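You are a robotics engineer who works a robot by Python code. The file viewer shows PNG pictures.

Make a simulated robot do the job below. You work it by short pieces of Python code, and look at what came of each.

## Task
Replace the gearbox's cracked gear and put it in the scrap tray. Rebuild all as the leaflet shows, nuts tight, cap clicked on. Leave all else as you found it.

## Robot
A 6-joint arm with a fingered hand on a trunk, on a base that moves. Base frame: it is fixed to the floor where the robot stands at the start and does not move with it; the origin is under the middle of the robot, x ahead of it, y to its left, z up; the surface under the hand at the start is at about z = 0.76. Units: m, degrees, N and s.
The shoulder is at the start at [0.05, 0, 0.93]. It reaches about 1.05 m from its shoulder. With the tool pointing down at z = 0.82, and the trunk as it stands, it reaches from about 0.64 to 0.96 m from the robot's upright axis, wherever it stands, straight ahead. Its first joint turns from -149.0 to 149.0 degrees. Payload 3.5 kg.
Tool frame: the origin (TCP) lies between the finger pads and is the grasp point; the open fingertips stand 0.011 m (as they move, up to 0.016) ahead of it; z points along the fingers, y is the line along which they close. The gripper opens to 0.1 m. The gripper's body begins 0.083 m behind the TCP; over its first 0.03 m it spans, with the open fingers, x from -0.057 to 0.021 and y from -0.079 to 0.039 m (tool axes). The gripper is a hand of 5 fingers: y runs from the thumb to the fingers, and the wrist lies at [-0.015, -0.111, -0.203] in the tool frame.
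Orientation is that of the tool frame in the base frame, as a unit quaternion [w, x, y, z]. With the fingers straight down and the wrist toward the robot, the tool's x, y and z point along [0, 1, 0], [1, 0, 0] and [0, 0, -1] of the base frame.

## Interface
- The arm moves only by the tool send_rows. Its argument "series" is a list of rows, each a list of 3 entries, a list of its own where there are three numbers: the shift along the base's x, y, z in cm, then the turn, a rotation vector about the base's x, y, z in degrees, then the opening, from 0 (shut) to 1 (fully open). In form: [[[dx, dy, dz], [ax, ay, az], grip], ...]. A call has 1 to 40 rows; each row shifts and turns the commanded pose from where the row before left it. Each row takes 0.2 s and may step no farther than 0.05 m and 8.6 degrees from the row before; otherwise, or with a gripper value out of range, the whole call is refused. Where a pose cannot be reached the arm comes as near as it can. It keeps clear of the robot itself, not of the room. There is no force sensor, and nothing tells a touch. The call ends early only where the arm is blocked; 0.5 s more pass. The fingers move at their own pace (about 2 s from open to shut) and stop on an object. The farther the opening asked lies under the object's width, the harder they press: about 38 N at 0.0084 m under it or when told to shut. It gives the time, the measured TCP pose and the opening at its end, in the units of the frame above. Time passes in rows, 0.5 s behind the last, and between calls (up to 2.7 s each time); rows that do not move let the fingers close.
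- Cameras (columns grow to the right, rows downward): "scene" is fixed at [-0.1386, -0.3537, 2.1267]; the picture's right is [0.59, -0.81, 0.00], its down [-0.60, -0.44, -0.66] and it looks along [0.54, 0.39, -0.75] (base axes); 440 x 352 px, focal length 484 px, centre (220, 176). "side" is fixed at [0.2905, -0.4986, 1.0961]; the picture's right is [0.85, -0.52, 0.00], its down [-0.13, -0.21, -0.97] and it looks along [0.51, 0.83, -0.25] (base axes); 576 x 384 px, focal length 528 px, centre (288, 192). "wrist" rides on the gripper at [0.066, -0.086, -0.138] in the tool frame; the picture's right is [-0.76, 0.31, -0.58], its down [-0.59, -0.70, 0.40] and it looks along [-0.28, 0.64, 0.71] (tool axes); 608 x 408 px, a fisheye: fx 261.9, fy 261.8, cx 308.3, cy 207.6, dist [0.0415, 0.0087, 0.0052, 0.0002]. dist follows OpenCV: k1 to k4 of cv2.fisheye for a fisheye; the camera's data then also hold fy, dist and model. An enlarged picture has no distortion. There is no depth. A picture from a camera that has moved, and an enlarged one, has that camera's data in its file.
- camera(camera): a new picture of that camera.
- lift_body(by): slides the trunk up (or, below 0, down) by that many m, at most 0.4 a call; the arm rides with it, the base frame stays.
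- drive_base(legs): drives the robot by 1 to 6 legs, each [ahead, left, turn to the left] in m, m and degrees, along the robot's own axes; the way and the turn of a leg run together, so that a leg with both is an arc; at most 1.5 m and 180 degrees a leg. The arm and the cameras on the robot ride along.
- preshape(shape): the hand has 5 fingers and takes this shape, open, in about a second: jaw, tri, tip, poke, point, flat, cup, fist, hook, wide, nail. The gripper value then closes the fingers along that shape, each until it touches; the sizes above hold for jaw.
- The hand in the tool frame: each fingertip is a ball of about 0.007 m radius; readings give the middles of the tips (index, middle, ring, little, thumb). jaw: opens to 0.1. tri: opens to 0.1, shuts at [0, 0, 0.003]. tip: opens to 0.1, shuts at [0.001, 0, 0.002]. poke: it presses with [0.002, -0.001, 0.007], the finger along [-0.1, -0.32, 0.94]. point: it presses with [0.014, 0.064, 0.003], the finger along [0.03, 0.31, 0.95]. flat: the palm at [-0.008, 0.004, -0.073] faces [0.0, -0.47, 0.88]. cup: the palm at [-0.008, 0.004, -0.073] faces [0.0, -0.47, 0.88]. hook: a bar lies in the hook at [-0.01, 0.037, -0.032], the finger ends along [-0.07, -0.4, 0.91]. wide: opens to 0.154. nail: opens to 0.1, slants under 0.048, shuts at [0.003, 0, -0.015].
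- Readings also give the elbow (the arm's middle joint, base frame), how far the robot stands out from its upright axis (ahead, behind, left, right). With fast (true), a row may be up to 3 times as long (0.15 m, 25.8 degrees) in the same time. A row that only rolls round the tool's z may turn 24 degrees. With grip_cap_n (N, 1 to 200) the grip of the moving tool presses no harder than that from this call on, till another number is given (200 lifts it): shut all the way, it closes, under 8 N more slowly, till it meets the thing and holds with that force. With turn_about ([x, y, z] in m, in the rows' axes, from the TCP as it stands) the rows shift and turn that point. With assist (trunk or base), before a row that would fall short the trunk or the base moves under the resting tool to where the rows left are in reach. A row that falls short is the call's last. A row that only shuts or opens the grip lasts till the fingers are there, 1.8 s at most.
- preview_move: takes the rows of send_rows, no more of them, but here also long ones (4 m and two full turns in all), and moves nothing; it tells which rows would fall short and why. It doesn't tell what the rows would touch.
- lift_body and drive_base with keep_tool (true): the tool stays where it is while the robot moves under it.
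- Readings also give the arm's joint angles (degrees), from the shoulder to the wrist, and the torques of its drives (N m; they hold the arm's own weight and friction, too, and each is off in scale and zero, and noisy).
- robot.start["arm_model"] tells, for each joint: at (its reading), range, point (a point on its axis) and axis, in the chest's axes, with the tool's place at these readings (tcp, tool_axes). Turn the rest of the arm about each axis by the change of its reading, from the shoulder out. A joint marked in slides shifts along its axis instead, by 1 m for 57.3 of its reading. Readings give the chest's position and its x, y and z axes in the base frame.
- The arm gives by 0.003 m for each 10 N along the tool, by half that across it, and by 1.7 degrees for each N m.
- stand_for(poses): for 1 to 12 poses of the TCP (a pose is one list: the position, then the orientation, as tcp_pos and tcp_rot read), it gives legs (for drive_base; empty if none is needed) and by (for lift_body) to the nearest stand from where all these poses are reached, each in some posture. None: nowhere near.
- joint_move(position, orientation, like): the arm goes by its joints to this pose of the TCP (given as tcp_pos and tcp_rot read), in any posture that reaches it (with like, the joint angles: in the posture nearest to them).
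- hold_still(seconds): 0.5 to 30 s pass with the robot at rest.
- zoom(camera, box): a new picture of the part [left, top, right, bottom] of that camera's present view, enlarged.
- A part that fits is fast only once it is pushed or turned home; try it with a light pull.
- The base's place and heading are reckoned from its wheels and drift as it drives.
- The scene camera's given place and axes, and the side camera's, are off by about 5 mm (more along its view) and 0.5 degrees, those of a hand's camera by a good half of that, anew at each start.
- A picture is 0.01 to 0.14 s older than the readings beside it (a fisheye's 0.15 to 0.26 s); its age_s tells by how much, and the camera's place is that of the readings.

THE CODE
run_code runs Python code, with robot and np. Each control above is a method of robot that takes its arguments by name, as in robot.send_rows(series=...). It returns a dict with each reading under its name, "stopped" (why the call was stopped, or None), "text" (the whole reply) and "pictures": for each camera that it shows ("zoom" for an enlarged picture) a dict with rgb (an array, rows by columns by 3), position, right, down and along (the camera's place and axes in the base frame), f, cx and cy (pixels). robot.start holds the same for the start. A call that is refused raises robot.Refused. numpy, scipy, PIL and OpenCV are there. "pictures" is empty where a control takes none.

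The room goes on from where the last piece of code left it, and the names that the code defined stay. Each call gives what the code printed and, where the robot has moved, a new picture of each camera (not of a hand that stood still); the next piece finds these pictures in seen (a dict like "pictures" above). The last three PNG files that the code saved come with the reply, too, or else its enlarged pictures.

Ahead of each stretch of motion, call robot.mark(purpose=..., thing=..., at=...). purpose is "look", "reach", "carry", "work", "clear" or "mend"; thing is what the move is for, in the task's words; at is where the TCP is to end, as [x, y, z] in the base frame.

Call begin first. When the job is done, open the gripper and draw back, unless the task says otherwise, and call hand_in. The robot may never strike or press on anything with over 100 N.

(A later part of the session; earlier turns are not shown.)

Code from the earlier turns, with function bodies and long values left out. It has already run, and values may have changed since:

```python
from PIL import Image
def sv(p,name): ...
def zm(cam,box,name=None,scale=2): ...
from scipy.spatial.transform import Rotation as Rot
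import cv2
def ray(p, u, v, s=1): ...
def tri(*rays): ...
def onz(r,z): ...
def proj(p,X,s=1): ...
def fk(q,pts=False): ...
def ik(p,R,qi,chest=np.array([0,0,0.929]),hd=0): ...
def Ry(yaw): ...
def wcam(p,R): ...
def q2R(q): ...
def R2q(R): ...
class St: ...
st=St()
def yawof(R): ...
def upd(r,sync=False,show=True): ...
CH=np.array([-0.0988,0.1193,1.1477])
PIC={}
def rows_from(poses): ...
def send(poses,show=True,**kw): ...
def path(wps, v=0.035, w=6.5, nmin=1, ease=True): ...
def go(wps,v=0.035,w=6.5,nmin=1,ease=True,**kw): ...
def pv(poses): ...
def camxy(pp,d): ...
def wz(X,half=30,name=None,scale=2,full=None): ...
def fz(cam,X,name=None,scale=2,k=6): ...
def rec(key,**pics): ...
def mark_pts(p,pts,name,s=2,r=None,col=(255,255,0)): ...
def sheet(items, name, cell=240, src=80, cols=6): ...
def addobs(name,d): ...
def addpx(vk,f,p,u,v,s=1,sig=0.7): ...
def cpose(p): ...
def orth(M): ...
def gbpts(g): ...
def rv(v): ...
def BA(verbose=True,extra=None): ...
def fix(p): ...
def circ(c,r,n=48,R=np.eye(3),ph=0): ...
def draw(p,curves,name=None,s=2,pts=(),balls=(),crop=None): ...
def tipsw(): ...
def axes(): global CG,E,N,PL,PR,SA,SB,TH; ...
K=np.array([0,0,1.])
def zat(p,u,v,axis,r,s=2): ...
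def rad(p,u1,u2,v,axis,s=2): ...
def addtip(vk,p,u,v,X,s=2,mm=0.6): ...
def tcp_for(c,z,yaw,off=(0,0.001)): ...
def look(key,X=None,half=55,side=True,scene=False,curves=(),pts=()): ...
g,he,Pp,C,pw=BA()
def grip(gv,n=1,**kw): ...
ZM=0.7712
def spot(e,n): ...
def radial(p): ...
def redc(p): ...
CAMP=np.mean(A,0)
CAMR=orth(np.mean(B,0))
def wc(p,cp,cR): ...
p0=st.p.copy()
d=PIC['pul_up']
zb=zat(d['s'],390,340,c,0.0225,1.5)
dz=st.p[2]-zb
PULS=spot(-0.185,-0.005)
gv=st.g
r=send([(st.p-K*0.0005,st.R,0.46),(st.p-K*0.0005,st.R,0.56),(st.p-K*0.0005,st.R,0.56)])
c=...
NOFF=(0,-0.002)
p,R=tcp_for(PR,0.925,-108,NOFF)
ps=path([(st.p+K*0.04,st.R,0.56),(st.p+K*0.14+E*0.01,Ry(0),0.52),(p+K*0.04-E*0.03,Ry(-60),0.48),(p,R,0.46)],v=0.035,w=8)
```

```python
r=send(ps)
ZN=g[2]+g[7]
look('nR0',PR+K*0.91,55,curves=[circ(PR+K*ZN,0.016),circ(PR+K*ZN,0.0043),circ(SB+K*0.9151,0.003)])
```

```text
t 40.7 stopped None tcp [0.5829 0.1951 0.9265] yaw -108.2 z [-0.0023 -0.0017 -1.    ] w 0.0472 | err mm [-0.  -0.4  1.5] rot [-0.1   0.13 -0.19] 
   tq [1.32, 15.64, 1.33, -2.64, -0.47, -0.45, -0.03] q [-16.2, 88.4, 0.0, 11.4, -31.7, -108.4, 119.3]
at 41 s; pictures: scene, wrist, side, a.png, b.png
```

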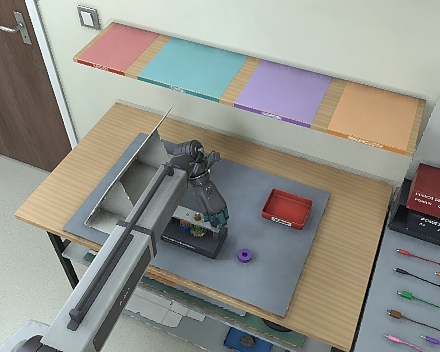

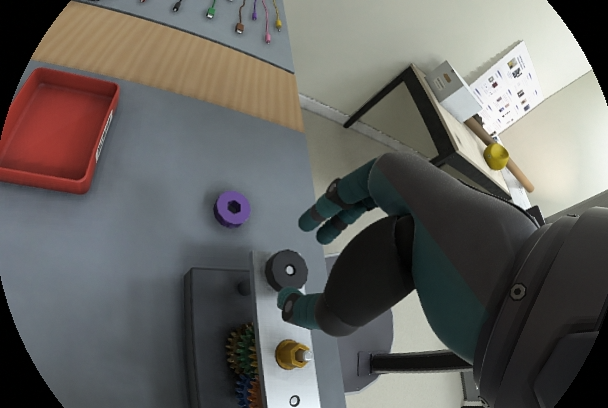

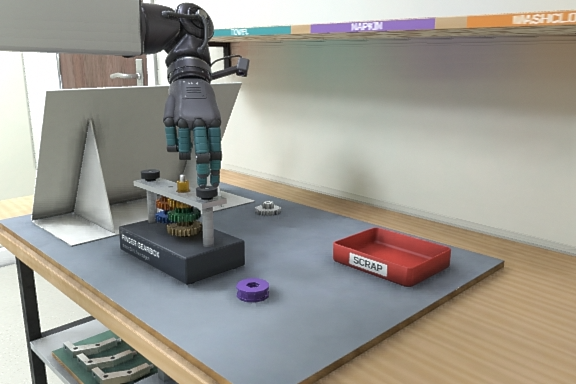

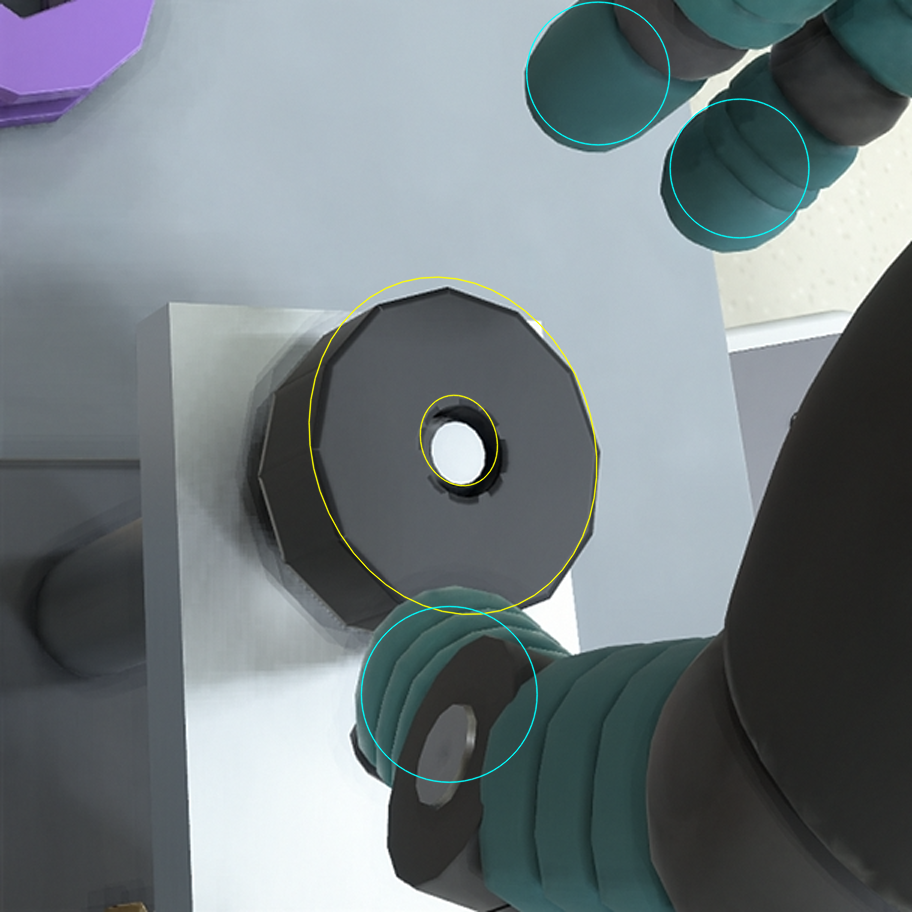

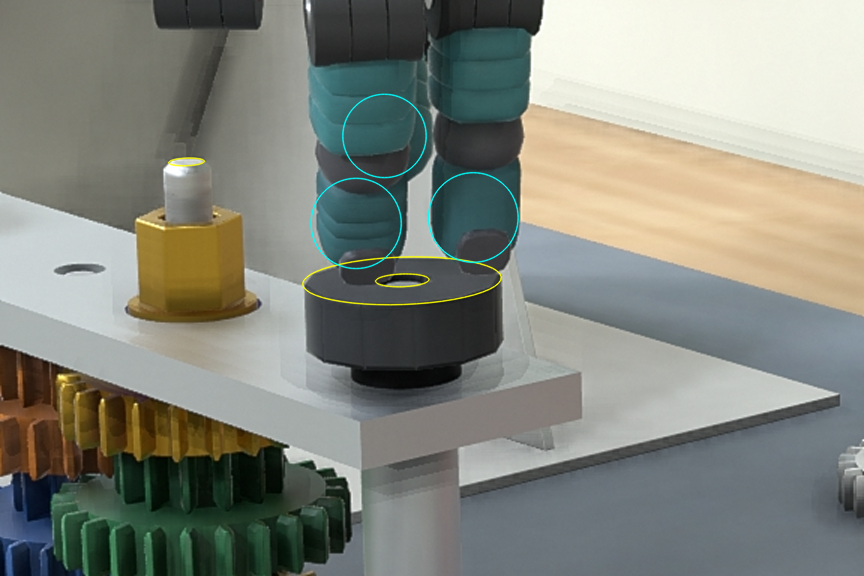

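```python
def turn(c,y0,y1,z0,z1,gv,step=8.2,off=None,ease=True):
    off=NOFF if off is None else off
    n=int(np.ceil(abs(y1-y0)/step+(0.9 if ease else 0)));wt=np.ones(n)
    if ease and n>3: wt[0]=wt[-1]=0.55
    s=np.cumsum(wt)/wt.sum()
    return [tcp_for(c,z0+(z1-z0)*t,y0+(y1-y0)*t,off)+(gv,) for t in s]
p,R=tcp_for(PR,0.9048,-108,NOFF)
r=send(path([(p,R,0.44)],v=0.008)+[(p,R,0.25)],grip_cap_n=25);print(r['fingertips'])
rec('nR1',w=wz(PR+K*0.90,55))
robot.mark(purpose='work',thing='right nut',at=list(p))
r=send(turn(PR,-108,-43,0.9048,0.905,0.25));print(r['fingertips'])
draw(PIC['nR1']['w'],[],'c.png',s=1.2)
look('nR2',PR+K*0.90,55,curves=[circ(PR+K*ZN,0.016),circ(SB+K*0.9151,0.003)])
```

```text
t 43.3 stopped None tcp [0.5841 0.1981 0.9061] yaw -108.1 z [-0.0023 -0.0017 -1.    ] w 0.0235 | err mm [1.2 2.6 1.3] rot [-0.1   0.13 -0.06] 
   tq [3.16, 15.22, 1.08, -5.7, -0.81, -1.29, 0.03] q [-16.2, 86.6, 0.0, 11.5, -31.4, -106.9, 120.1]
[[0.009, 0.0158, 0.0035], [-0.0091, 0.0171, 0.0017], [-0.023, -0.0191, -0.0497], [-0.032, -0.017, -0.0585], [0.0015, -0.022, 0.0025]]
t 45.6 stopped None tcp [0.586  0.1981 0.9061] yaw -43.0 z [ 0.  0. -1.] w 0.0273 | err mm [1.  2.  1.1] rot [0.   0.   0.03] 
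   tq [3.34, 13.34, 1.23, -3.95, -0.95, 0.14, -0.06] q [-14.9, 86.0, 0.0, 4.7, -33.3, -67.9, 65.6]
[[0.0086, 0.0178, 0.004], [-0.0078, 0.017, 0.003], [-0.023, -0.0186, -0.0544], [-0.0318, -0.0174, -0.0609], [0.0007, -0.0236, 0.0032]]
at 46 s; pictures: scene, wrist, side, c.png, a.png, b.png
```

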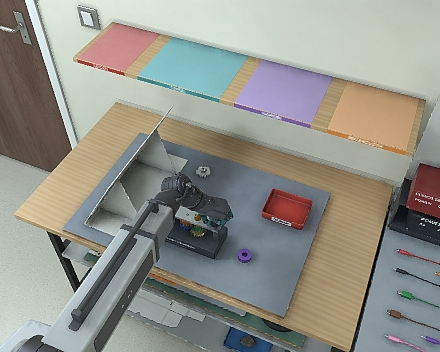

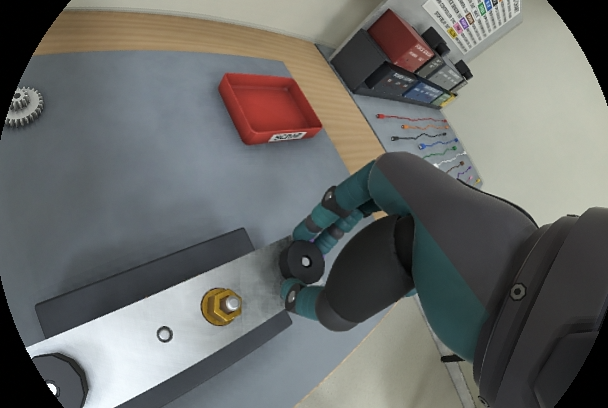

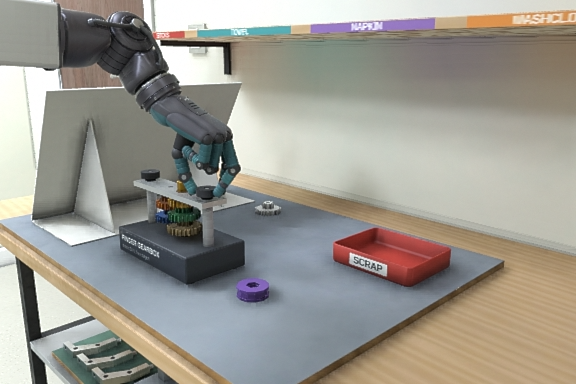

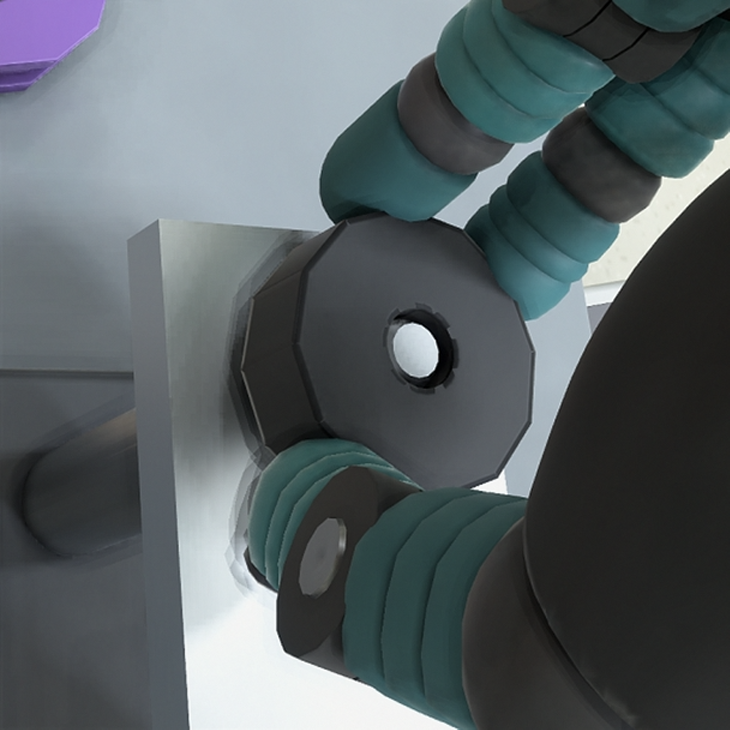

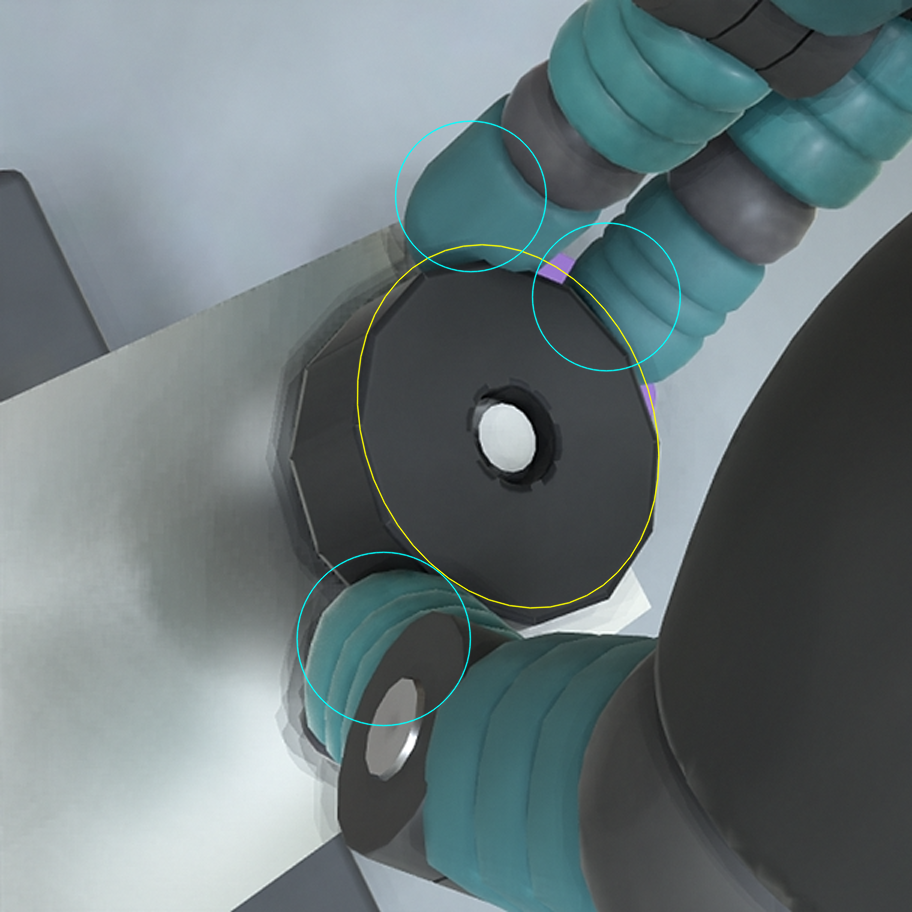

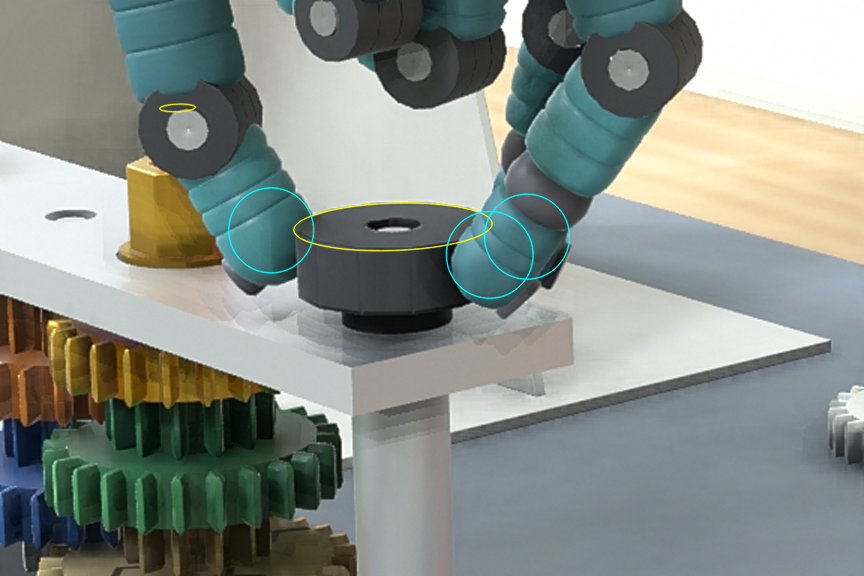

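```python
def projN(p,X):
    v=X-p['position'];c=np.stack([v@p['right'],v@p['down'],v@p['along']],-1)
    if 'dist' in p:
        r=np.hypot(c[...,0],c[...,1]);th=np.arctan2(r,c[...,2]);k=p['dist'];td=th*(1+k[0]*th**2+k[1]*th**4+k[2]*th**6+k[3]*th**8)
        return np.stack([p['cx']+p['f']*td*c[...,0]/r,p['cy']+p['fy']*td*c[...,1]/r],-1)
    return np.stack([p['cx']+p['f']*c[...,0]/c[...,2],p['cy']+p['f']*c[...,1]/c[...,2]],-1)
def rect(p,c,z,half=0.02,n=400,circles=(),label=''):
    # top view: up = +N, left = +E
    p=fix(p);t=(np.arange(n)-n/2)*2*half/n;U,V=np.meshgrid(t,t)
    X=np.array([c[0],c[1],z])-U[...,None]*E-V[...,None]*N
    m=projN(p,X).astype(np.float32);im=cv2.remap(p['rgb'],m[...,0],m[...,1],cv2.INTER_CUBIC)
    k=n/2/half;h=n//2
    for a,b in [((h-12,h),(h-4,h)),((h+4,h),(h+12,h)),((h,h-12),(h,h-4)),((h,h+4),(h,h+12))]: cv2.line(im,a,b,(255,0,255),1)
    for r in circles: cv2.circle(im,(h*16,h*16),int(r*k*16),(255,255,0),1,cv2.LINE_AA,4)
    cv2.putText(im,label,(3,14),0,0.5,(255,255,0),1,cv2.LINE_AA)
    return im
def row(ims,name): Image.fromarray(np.hstack(ims)).save(name)
def gam(im,ga=0.55): return (255*(im/255.)**ga).astype(np.uint8)
row([gam(rect(PIC[k]['w'],PR,ZN,label=k)) for k in('nR0','nR1','nR2')],'a.png')
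```

```text
at 46 s; pictures: a.png
```

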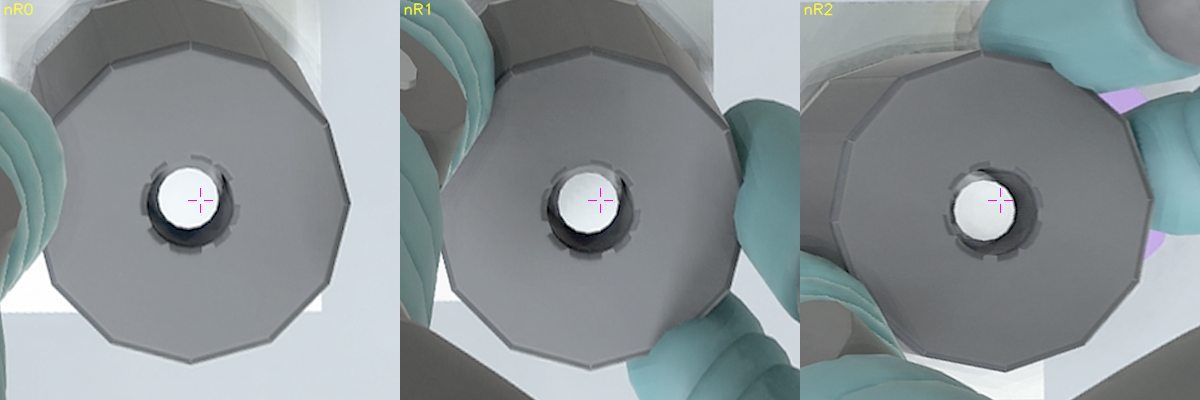

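```python
r=send(turn(PR,-43,132,0.905,0.906,0.25));print(r['fingertips'])
look('nR3',PR+K*0.90,55,curves=[circ(PR+K*ZN,0.016),circ(PR+K*g[2],0.009)])
row([gam(rect(PIC[k]['w'],PR,ZN,label=k)) for k in('nR2','nR3')],'c.png')
```

```text
t 50.6 stopped None tcp [0.5832 0.1991 0.9062] yaw 131.9 z [ 0.0026 -0.0012 -1.    ] w 0.0241 | err mm [1.  0.2 0.2] rot [-0.07 -0.15 -0.06] 
   tq [1.31, 16.44, 1.12, -1.72, 0.41, -0.45, 0.0] q [-0.8, 86.9, 0.0, 13.6, 28.8, -110.6, -126.8]
[[0.0086, 0.0178, 0.004], [-0.0082, 0.0188, 0.0034], [-0.0231, -0.0173, -0.043], [-0.0333, -0.0164, -0.0511], [0.0016, -0.0245, 0.0033]]
at 51 s; pictures: scene, wrist, side, a.png, b.png, c.png
```

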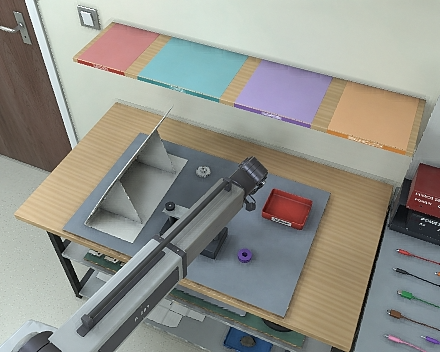

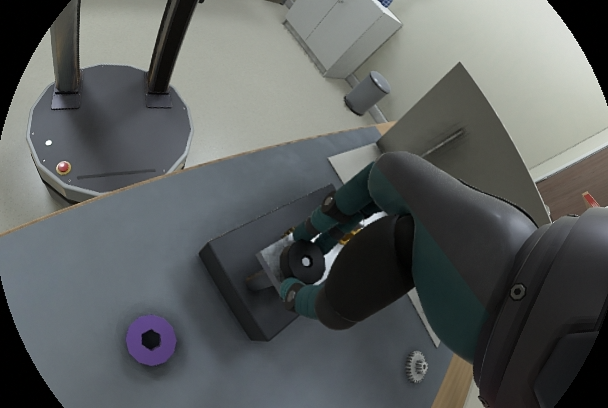

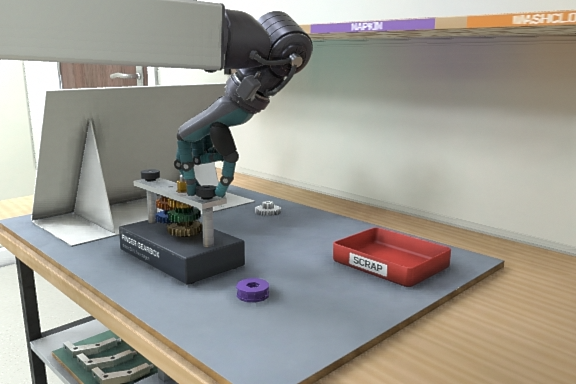

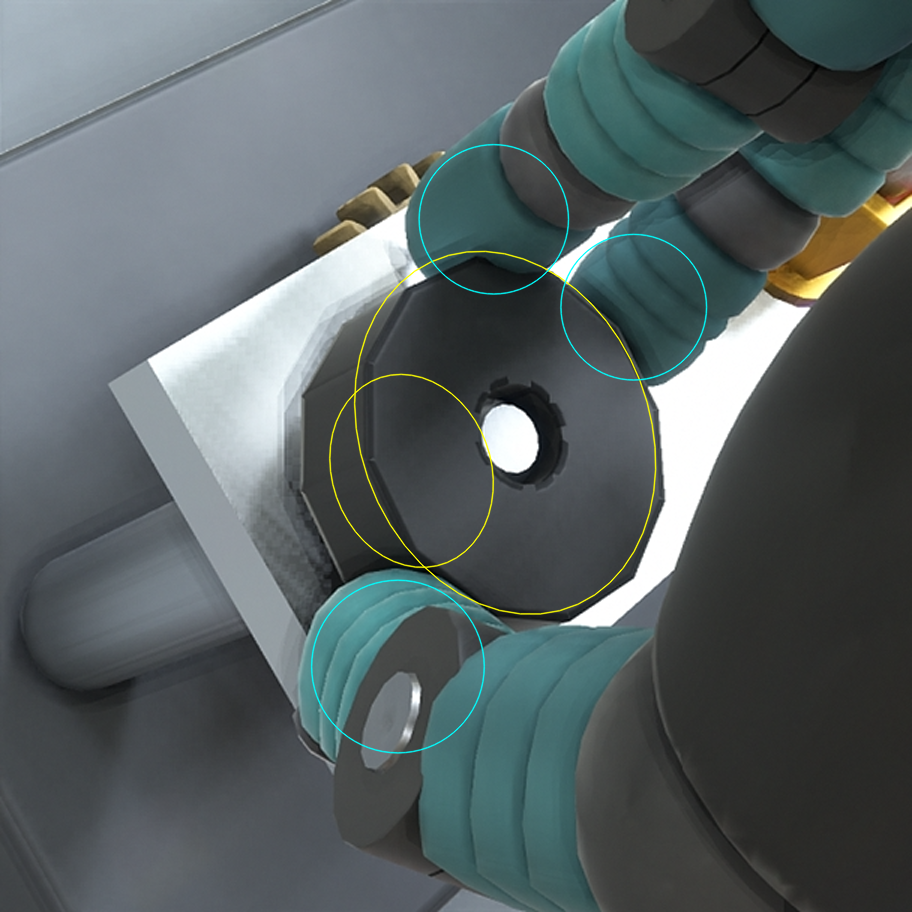

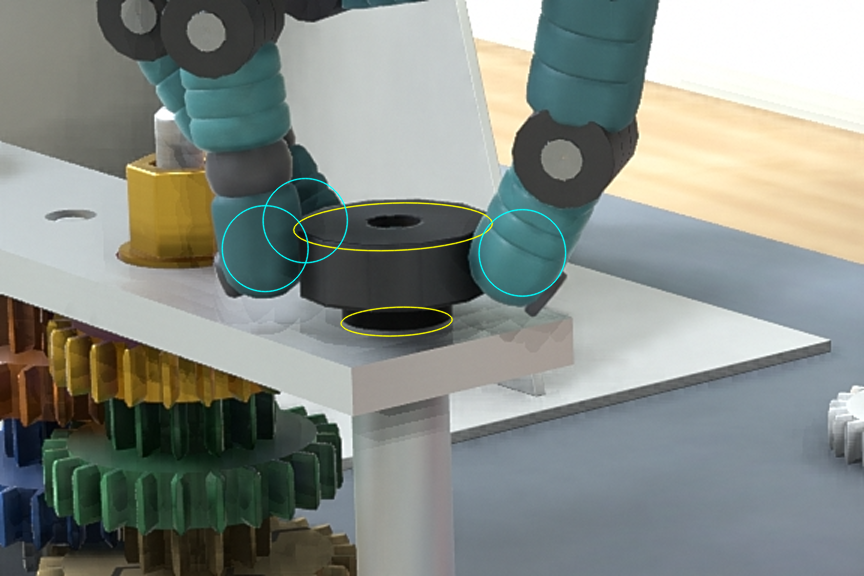

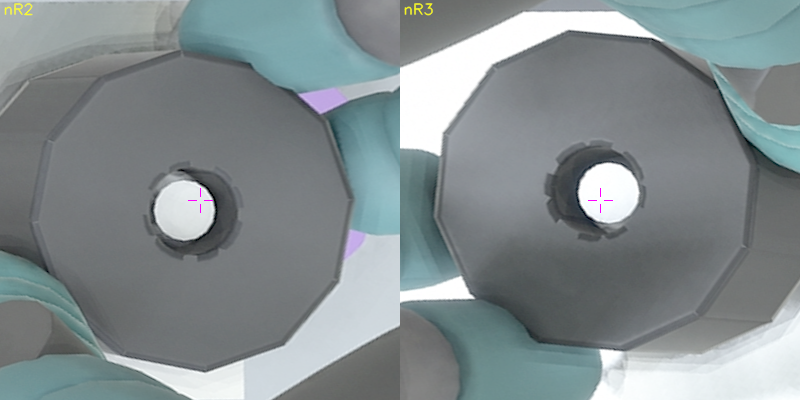

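```python
PITCH=0.00125
def rollback(c,y0,y1,z,gv=0.46,step=15):
    p=np.array([c[0],c[1],z])
    out=[(p,Ry(y0),gv),(p,Ry(y0),gv)]
    n=int(np.ceil(abs(y1-y0)/step+1));wt=np.ones(n);wt[0]=wt[-1]=0.5
    return out+[(p,Ry(y0+(y1-y0)*t),gv) for t in np.cumsum(wt)/wt.sum()]
def regrip(c,y,z,gv=0.25):
    p,R=tcp_for(c,z,y,NOFF);return [(p,R,0.42),(p,R,gv)]
def nutview(c,key,name='a.png'):
    s=fz('side',c+K*0.90);w=wz(c+K*0.90,55);rec(key,s=s,w=w)
    a=draw(s,[circ(c+K*ZN,0.0043),circ(c+K*g[2],0.009)],s=2,crop=(326,150,826,550))
    row([gam(a,0.8),gam(rect(w,c,ZN,label=key))],name)
ps=rollback(PR,132,-108,0.9058)
pv(ps)
r=send(ps+regrip(PR,-108,0.9058))
r=send(turn(PR,-108,132,0.9058,0.9058+0.0008+0.002,0.25));print(r['fingertips'])
nutview(PR,'nR4')
```

```text
every row is in reach
fingertips at the last pose, as now bent (base frame): [[0.587, 0.179, 0.901], [0.569, 0.183, 0.901], [0.567, 0.221, 0.948], [0.558, 0.223, 0.956], [0.592, 0.22, 0.902]]
t 56.4 stopped None tcp [0.5828 0.1969 0.9058] yaw -108.1 z [ 0.0023  0.0017 -1.    ] w 0.0251 | err mm [-0.1  1.4  0. ] rot [ 0.1  -0.13 -0.06] 
   tq [2.57, 14.89, 1.35, -5.03, -0.75, -1.32, 0.0] q [-16.2, 86.7, 0.0, 11.4, -31.3, -106.7, 120.2]
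t 63.1 stopped None tcp [0.5827 0.1999 0.9082] yaw 131.8 z [ 0.007  -0.0016 -1.    ] w 0.0245 | err mm [ 0.5  1.  -0.4] rot [-0.09 -0.4  -0.16] 
   tq [1.2, 17.58, 1.28, -1.42, 0.56, -0.49, 0.01] q [-0.8, 87.1, 0.0, 13.5, 28.8, -110.6, -126.8]
[[0.0077, 0.0179, 0.0037], [-0.0092, 0.0186, 0.0036], [-0.0222, -0.0177, -0.0463], [-0.0326, -0.0167, -0.0537], [0.0003, -0.0248, 0.0022]]
at 63 s; pictures: scene, wrist, side, a.png
```

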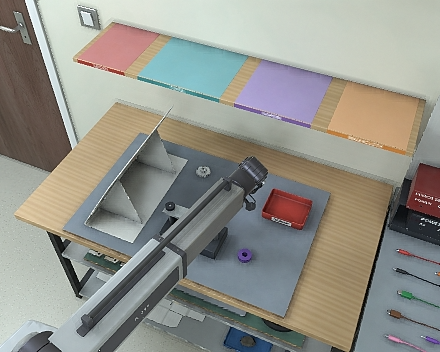

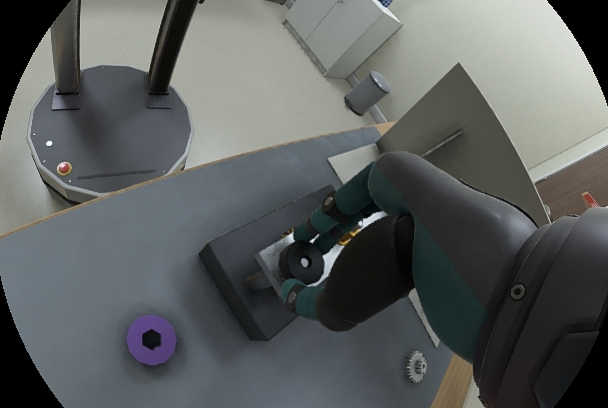

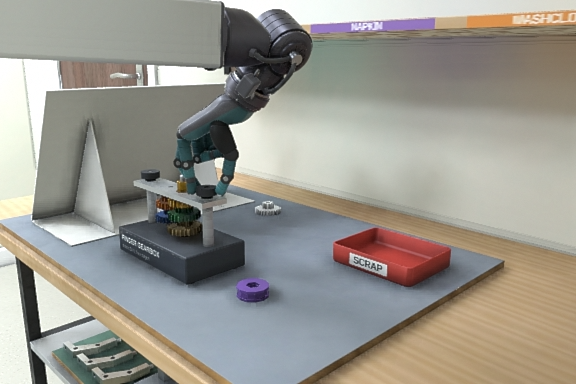

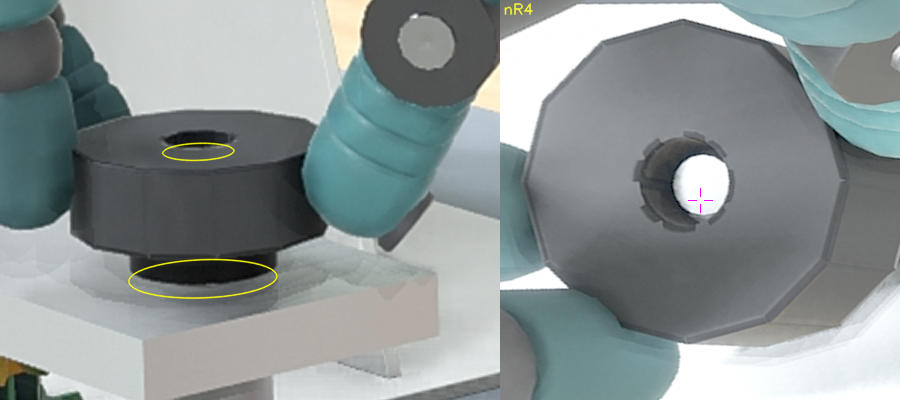

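```python
def nutgap(s,c):
    p=fix(s);d=p['position']-c;d[2]=0;d/=np.linalg.norm(d);l=np.cross(K,d)
    zs=np.arange(-0.002,0.012,0.0001)
    X=np.array([[c+d*np.sqrt(0.009**2-o*o)+l*o+K*(g[2]+z) for o in(-0.002,0,0.002)] for z in zs])
    m=projN(p,X).astype(np.float32);v=cv2.remap(p['rgb'].mean(2).astype(np.float32),m[...,0],m[...,1],cv2.INTER_LINEAR).mean(1)
    lo=v.min();i=np.argmax(v<lo+25);j=max(i-8,0);thr=(v[j]+lo)/2;i=j+np.argmax(v[j:]<thr)
    return zs[i]
print([round(nutgap(PIC[k]['s'],PR)*1000,2) for k in('nR0','nR2','nR3','nR4')])
gap0=nutgap(PIC['nR0']['s'],PR)
gap=nutgap(PIC['nR4']['s'],PR)-gap0
for i in range(2):
    z=0.905+gap
    r=send(rollback(PR,132,-108,z)+regrip(PR,-108,z),show=False)
    if r['stopped']: break
    r=send(turn(PR,-108,132,z,z+0.0008+0.002,0.25))
    if r['stopped']: break
    nutview(PR,f'nR{5+i}');g2=nutgap(PIC[f'nR{5+i}']['s'],PR)-gap0;print('gap',g2)
    free=g2-gap>0.0014 or g2-gap<0.0004;gap=g2
    if free: break
```

```text
[np.float64(0.2), np.float64(0.4), np.float64(0.9), np.float64(1.7)]
t 75.5 stopped None tcp [0.5843 0.1999 0.9091] yaw 131.8 z [ 0.0052 -0.0023 -1.    ] w 0.026 | err mm [ 2.1  1.  -0.2] rot [-0.13 -0.3  -0.16] 
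   tq [1.43, 15.97, 1.19, -3.82, 0.53, -0.84, -0.01] q [-0.7, 87.1, 0.0, 13.6, 29.0, -110.7, -126.4]
gap 0.002200000000000001
t 87.3 stopped None tcp [0.5814 0.1982 0.9111] yaw 131.5 z [ 0.0012  0.0026 -1.    ] w 0.0274 | err mm [-0.8 -0.7  1.1] rot [ 0.15 -0.07 -0.53] 
   tq [-2.17, 16.45, 1.01, -3.37, 1.16, -1.0, -0.01] q [-0.6, 87.2, 0.0, 13.5, 29.1, -110.7, -126.4]
gap 0.003200000000000001
at 87 s; pictures: scene, wrist, side, a.png
```

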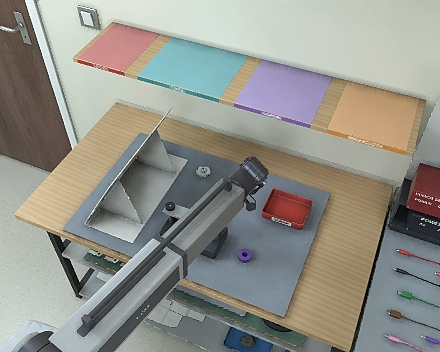

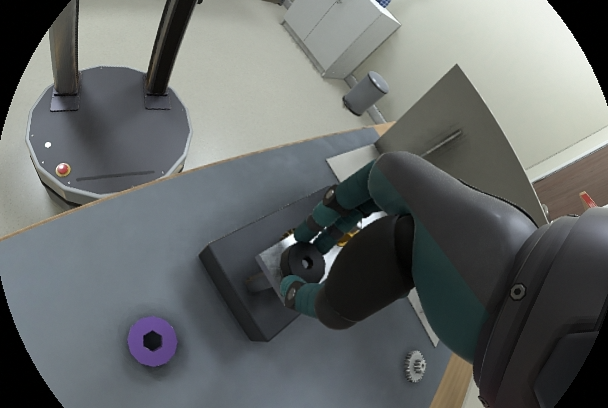

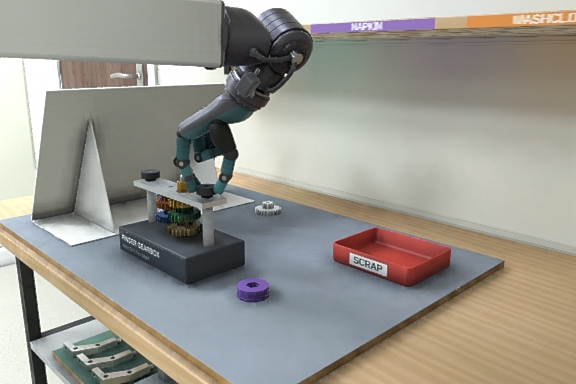

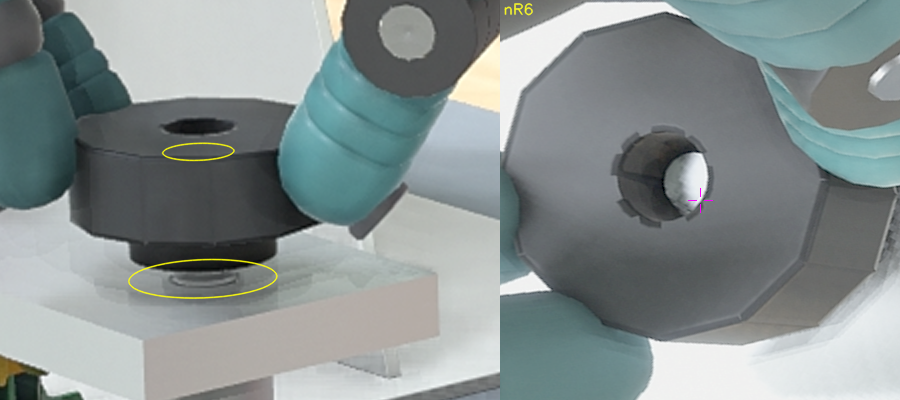

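```python
for i in range(3):
    z=0.905+gap
    r=send(rollback(PR,132,-108,z)+regrip(PR,-108,z),show=False)
    if r['stopped']: break
    r=send(turn(PR,-108,132,z,z+0.0008+0.002,0.25))
    if r['stopped']: break
    nutview(PR,f'nR{7+i}');g2=nutgap(PIC[f'nR{7+i}']['s'],PR)-gap0;print('gap',g2,r['fingertips'])
    free=g2-gap>0.0014 or g2-gap<0.0004;gap=g2
    if free: break
```

```text
t 100.1 stopped None tcp [0.5831 0.199  0.9108] yaw 131.6 z [ 0.0012  0.0026 -1.    ] w 0.0265 | err mm [ 0.9  0.1 -0.2] rot [ 0.15 -0.07 -0.42] 
   tq [-1.89, 17.28, 1.09, -2.22, 1.0, -0.54, -0.04] q [-0.6, 87.3, 0.0, 13.6, 29.3, -110.9, -126.4]
gap 0.0037000000000000015 [[0.009, 0.0183, 0.0043], [-0.0088, 0.0187, 0.0027], [-0.023, -0.0188, -0.05], [-0.032, -0.017, -0.0584], [0.001, -0.0232, 0.003]]
t 112.1 stopped None tcp [0.5828 0.1972 0.9116] yaw 131.5 z [ 0.0049  0.004  -1.    ] w 0.0277 | err mm [ 0.6 -1.7  0.1] rot [ 0.23 -0.28 -0.53] 
   tq [-1.51, 16.89, 1.22, -5.64, 1.04, -1.83, 0.05] q [-0.6, 87.4, 0.0, 13.5, 29.2, -110.8, -126.4]
gap 0.004700000000000003 [[0.007, 0.0178, 0.0028], [-0.009, 0.0188, 0.0033], [-0.0234, -0.0187, -0.0545], [-0.0328, -0.0174, -0.0629], [0.0008, -0.0215, 0.0026]]
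t 124.7 stopped None tcp [0.5819 0.2007 0.9143] yaw 131.3 z [ 0.0007 -0.0019 -1.    ] w 0.0235 | err mm [-0.3  1.8  1.8] rot [-0.11 -0.04 -0.67] 
   tq [0.58, 16.1, 1.23, -2.53, 0.48, -0.88, 0.03] q [-0.8, 87.5, 0.0, 13.5, 29.2, -110.9, -125.8]
gap 0.005400000000000002 [[0.0089, 0.0188, 0.0042], [-0.0088, 0.0167, 0.004], [-0.023, -0.0168, -0.0435], [-0.0338, -0.0161, -0.0514], [-0.0003, -0.0235, 0.0033]]
at 125 s; pictures: scene, wrist, side, a.png
```

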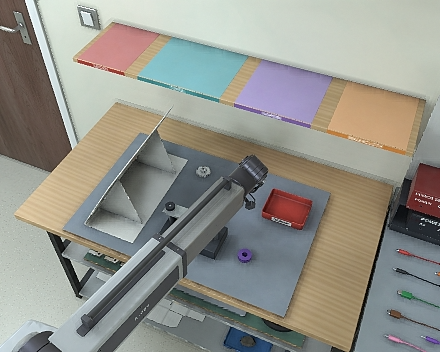

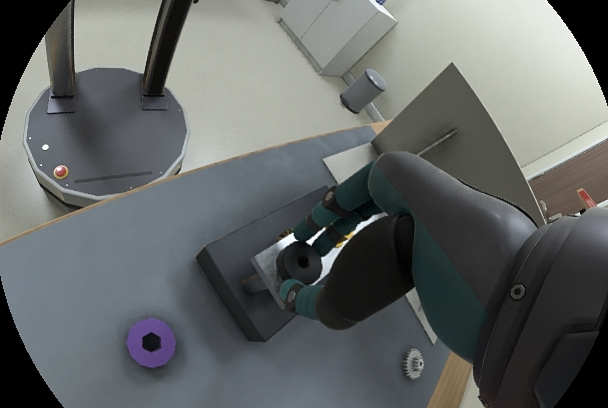

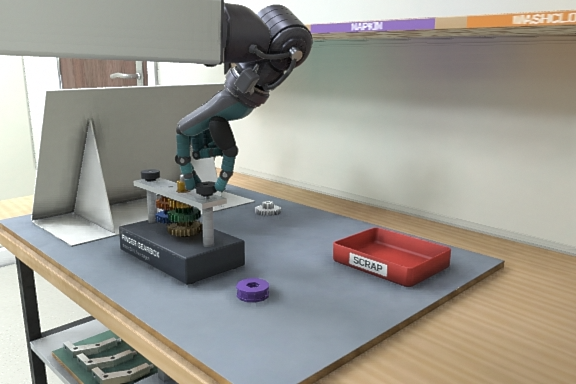

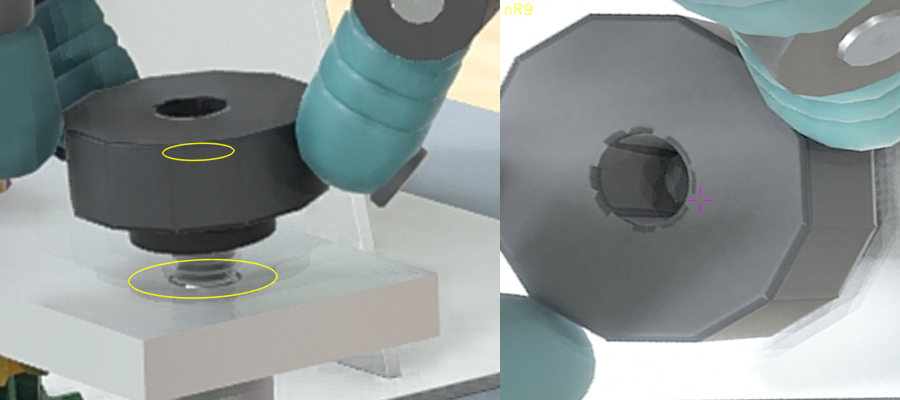

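```python
robot.mark(purpose='carry',thing='right nut',at=list(spot(-0.195,0.085)+K*0.787))
p0=st.p.copy()
r=send([(p0+K*z,st.R,0.25) for z in(0.002,0.004)]);print(r['fingertips'])
nutview(PR,'nR10');print(nutgap(PIC['nR10']['s'],PR)-gap0)
```

```text
t 125.6 stopped None tcp [0.5824 0.1996 0.9184] yaw 131.3 z [-0.0005 -0.0044 -1.    ] w 0.0234 | err mm [0.2 0.7 1.9] rot [-0.25  0.02 -0.67] 
   tq [0.68, 16.31, 1.17, -2.71, 0.64, -0.8, 0.03] q [-0.8, 87.8, 0.0, 13.5, 29.2, -111.1, -125.6]
[[0.0089, 0.0188, 0.0042], [-0.0088, 0.0167, 0.004], [-0.023, -0.0168, -0.0435], [-0.0338, -0.0161, -0.0514], [-0.0003, -0.0235, 0.0033]]
0.008200000000000004
at 126 s; pictures: scene, wrist, side, a.png
```

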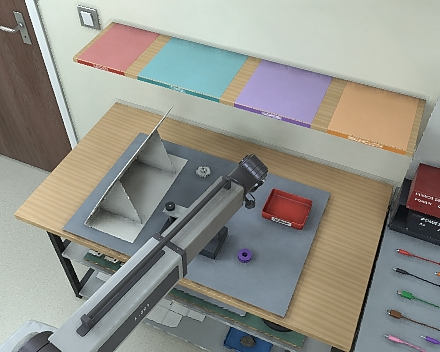

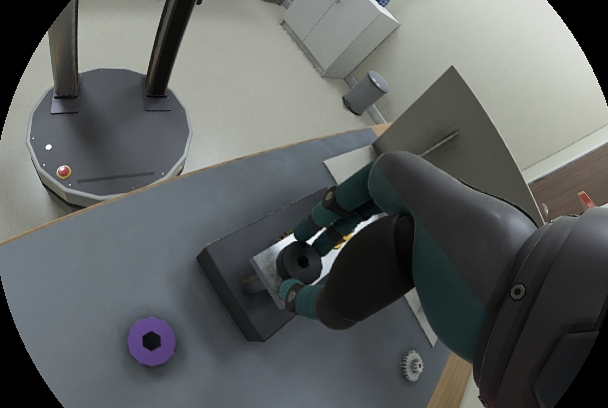

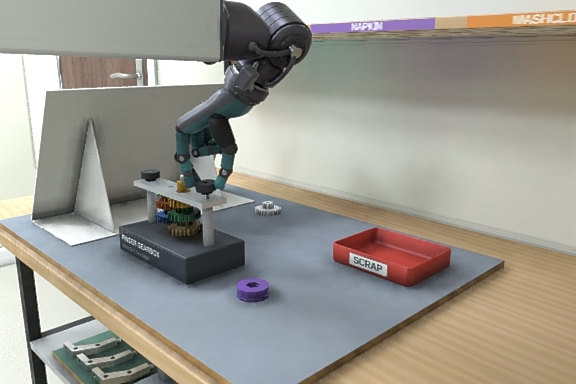

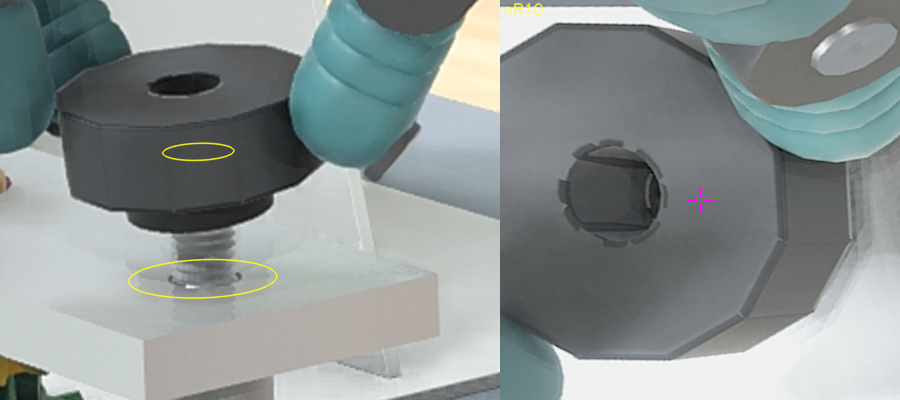

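```python
r=send([(st.p-K*0.002,st.R,0.25),(st.p-K*0.0045,st.R,0.25)],show=False)
z=0.9087
ps=[(st.p,st.R,0.36)]+rollback(PR,132,TH,z)[1:]
r=send(ps)
nutview(PR,'nR11','c.png');print(nutgap(PIC['nR11']['s'],PR)-gap0)
```

```text
t 130.0 stopped None tcp [0.5844 0.1984 0.9107] yaw 12.2 z [ 0.0003 -0.0028 -1.    ] w 0.0447 | err mm [0.8 1.  2. ] rot [-0.16 -0.02 -0.57] 
   tq [0.37, 12.68, 1.17, -3.43, 0.13, 1.04, -0.01] q [-4.6, 86.2, 0.0, 2.9, 6.3, -49.7, -10.2]
0.004900000000000002
at 130 s; pictures: scene, wrist, side, c.png
```

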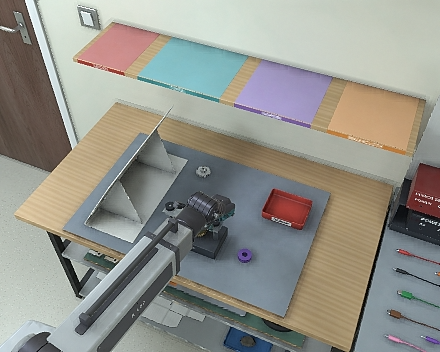

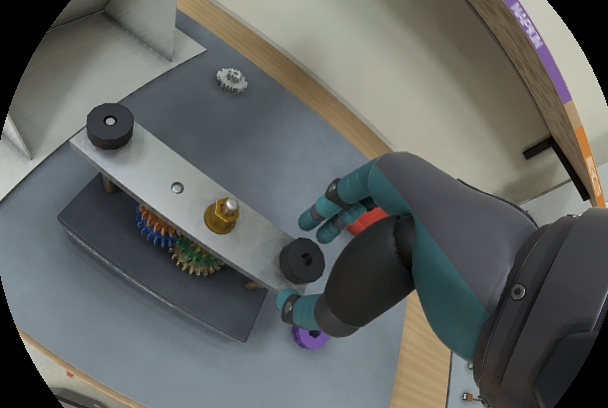

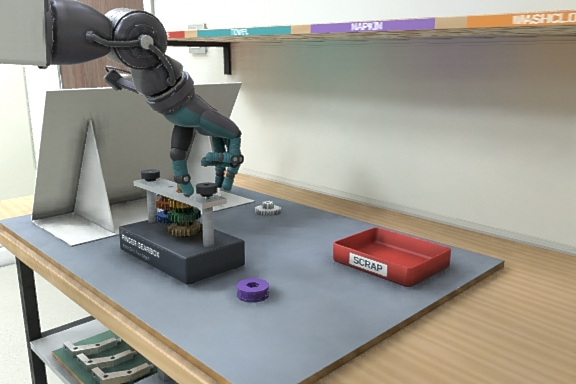

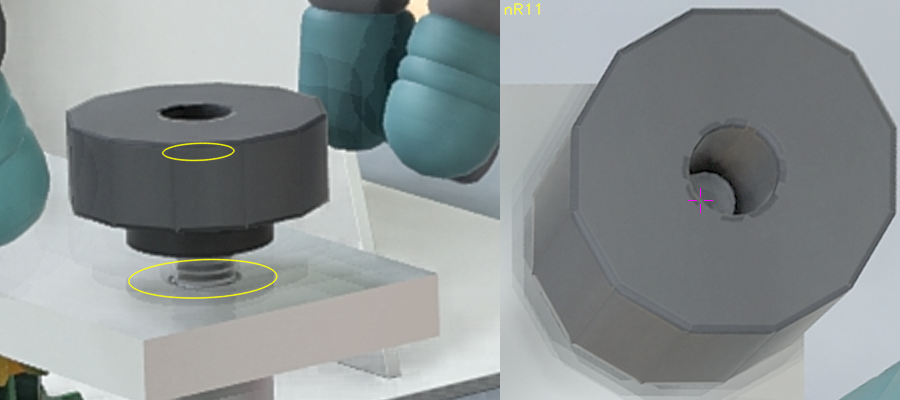

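```python
def est():
    w=robot.camera(camera='wrist')['pictures']['wrist'];o,M=cpose(w);R2=orth(M)@CAMR.T
    Rm=orth(R2+st.mR);return (st.mp+o-Rm@CAMP)/2,Rm
def resync(k=0.5,show=True):
    p,R=est();dp=p-st.p;dr=Rot.from_matrix(R@st.R.T).as_rotvec()
    st.p=st.p+k*dp;st.R=rv(k*dr)@st.R
    if show: print('resync',np.round(dp*1000,1),np.round(np.degrees(dr),2))
resync(0.6)
p,R=tcp_for(PR,0.9083,TH,NOFF)
r=send([(p,R,0.38),(p,R,0.265)],grip_cap_n=8);print(r['fingertips'])
r=send([(p+K*z,R,0.265) for z in(0.002,0.005,0.009,0.014,0.022)]);print(r['fingertips'])
look('nR12',st.p-K*0.006,50)
```

```text
resync [0.8 0.4 1.7] [-0.06  0.02 -0.52]
t 131.2 stopped None tcp [0.584  0.1988 0.9088] yaw 12.3 z [ 0.0003 -0.0028 -1.    ] w 0.0269 | err mm [-1.5  0.9  0.5] rot [-0.16 -0.02 -0.41] 
   tq [1.13, 13.51, 1.13, -2.95, 0.16, 1.04, -0.01] q [-4.6, 86.0, 0.0, 2.9, 6.2, -49.5, -10.4]
[[0.009, 0.0209, 0.0041], [-0.0091, 0.0204, 0.0029], [-0.0229, -0.0175, -0.0414], [-0.0333, -0.0157, -0.0487], [-0.0004, -0.0231, 0.0036]]
t 132.7 stopped None tcp [0.5857 0.1983 0.9307] yaw 12.3 z [ 0.0003 -0.0028 -1.    ] w 0.0261 | err mm [0.2 0.4 0.4] rot [-0.16 -0.02 -0.41] 
   tq [1.33, 13.79, 1.29, -2.41, 0.27, 0.86, -0.04] q [-4.7, 88.5, 0.0, 2.9, 6.0, -51.9, -10.0]
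[[0.0103, 0.022, 0.0041], [-0.0088, 0.0206, 0.004], [-0.0241, -0.0171, -0.041], [-0.0333, -0.0157, -0.0487], [-0.0006, -0.0212, 0.0034]]
at 133 s; pictures: scene, wrist, side, a.png, b.png
```

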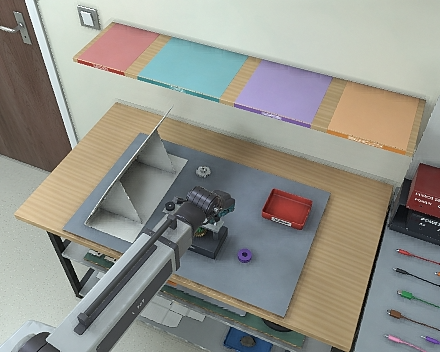

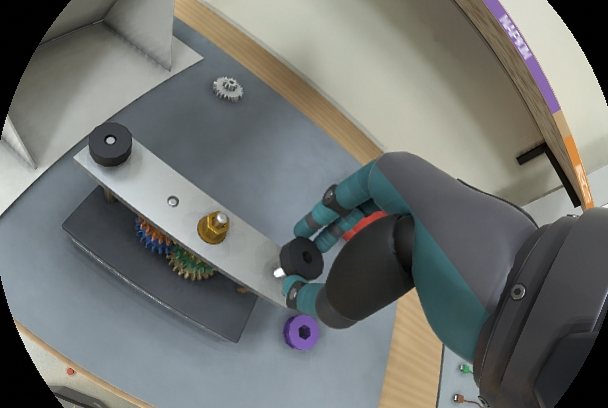

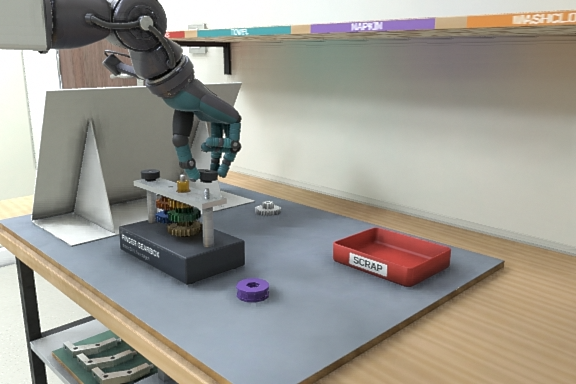

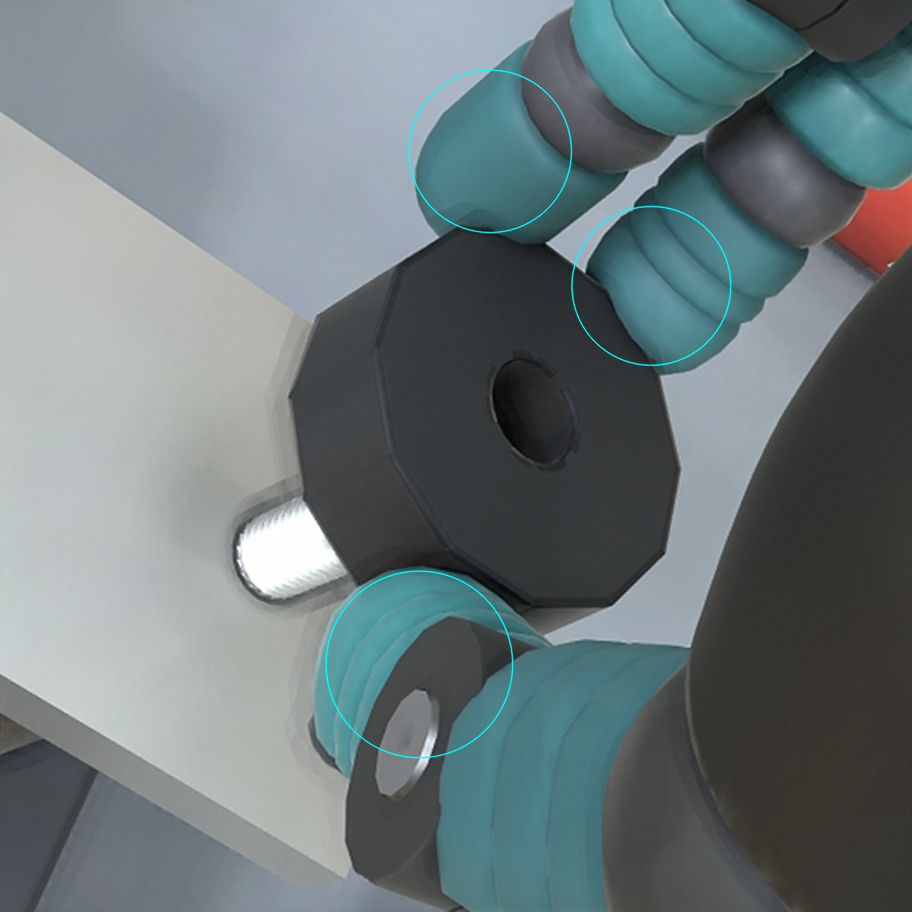

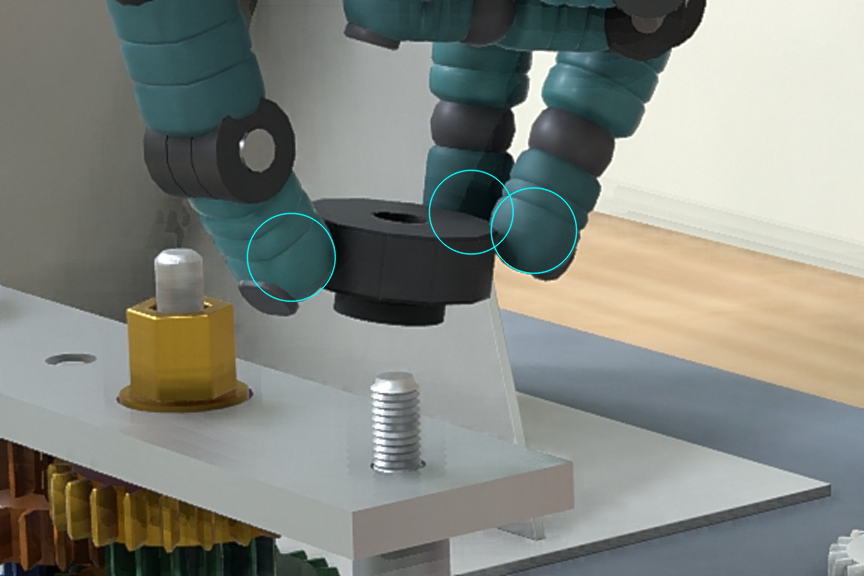

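```python
d=PIC['nR12'];c=st.p+st.R@np.array([0,0.0005,0])
zb=zat(d['s'],392,325,c,0.009,1.5);dz=st.p[2]-zb;print(zb,dz)
NRS=spot(-0.20,0.085);NLS=spot(-0.315,0.085)
p,R=tcp_for(NRS,ZM+dz+0.0008,TH,(0,0))
gv=st.g
ps=path([(spot(-0.13,0.04)+K*0.935,R,gv),(p+K*0.11+E*0.005,R,gv),(p+K*0.02,R,gv),(p,R,gv)],v=0.03)
r=send(ps); print(r['fingertips'])
look('nR_dn',NRS+K*0.78,50,curves=[circ(NRS+K*ZM,0.009)])
```

```text
0.9147516473063503 0.015548352693649736
t 135.4 stopped None tcp [0.6913 0.1006 0.7882] yaw 12.5 z [ 0.0003 -0.0028 -1.    ] w 0.028 | err mm [-1.6  1.5  0.7] rot [-0.16 -0.02 -0.24] 
   tq [1.44, 15.45, 1.32, -6.99, 0.21, 0.85, 0.02] q [5.0, 76.2, 0.0, 10.1, 15.8, -41.6, -26.1]
[[0.0085, 0.0199, 0.0037], [-0.009, 0.0208, 0.0031], [-0.0241, -0.0171, -0.041], [-0.0333, -0.0157, -0.0487], [-0.0006, -0.0212, 0.0034]]
at 135 s; pictures: scene, wrist, side, a.png, b.png
```

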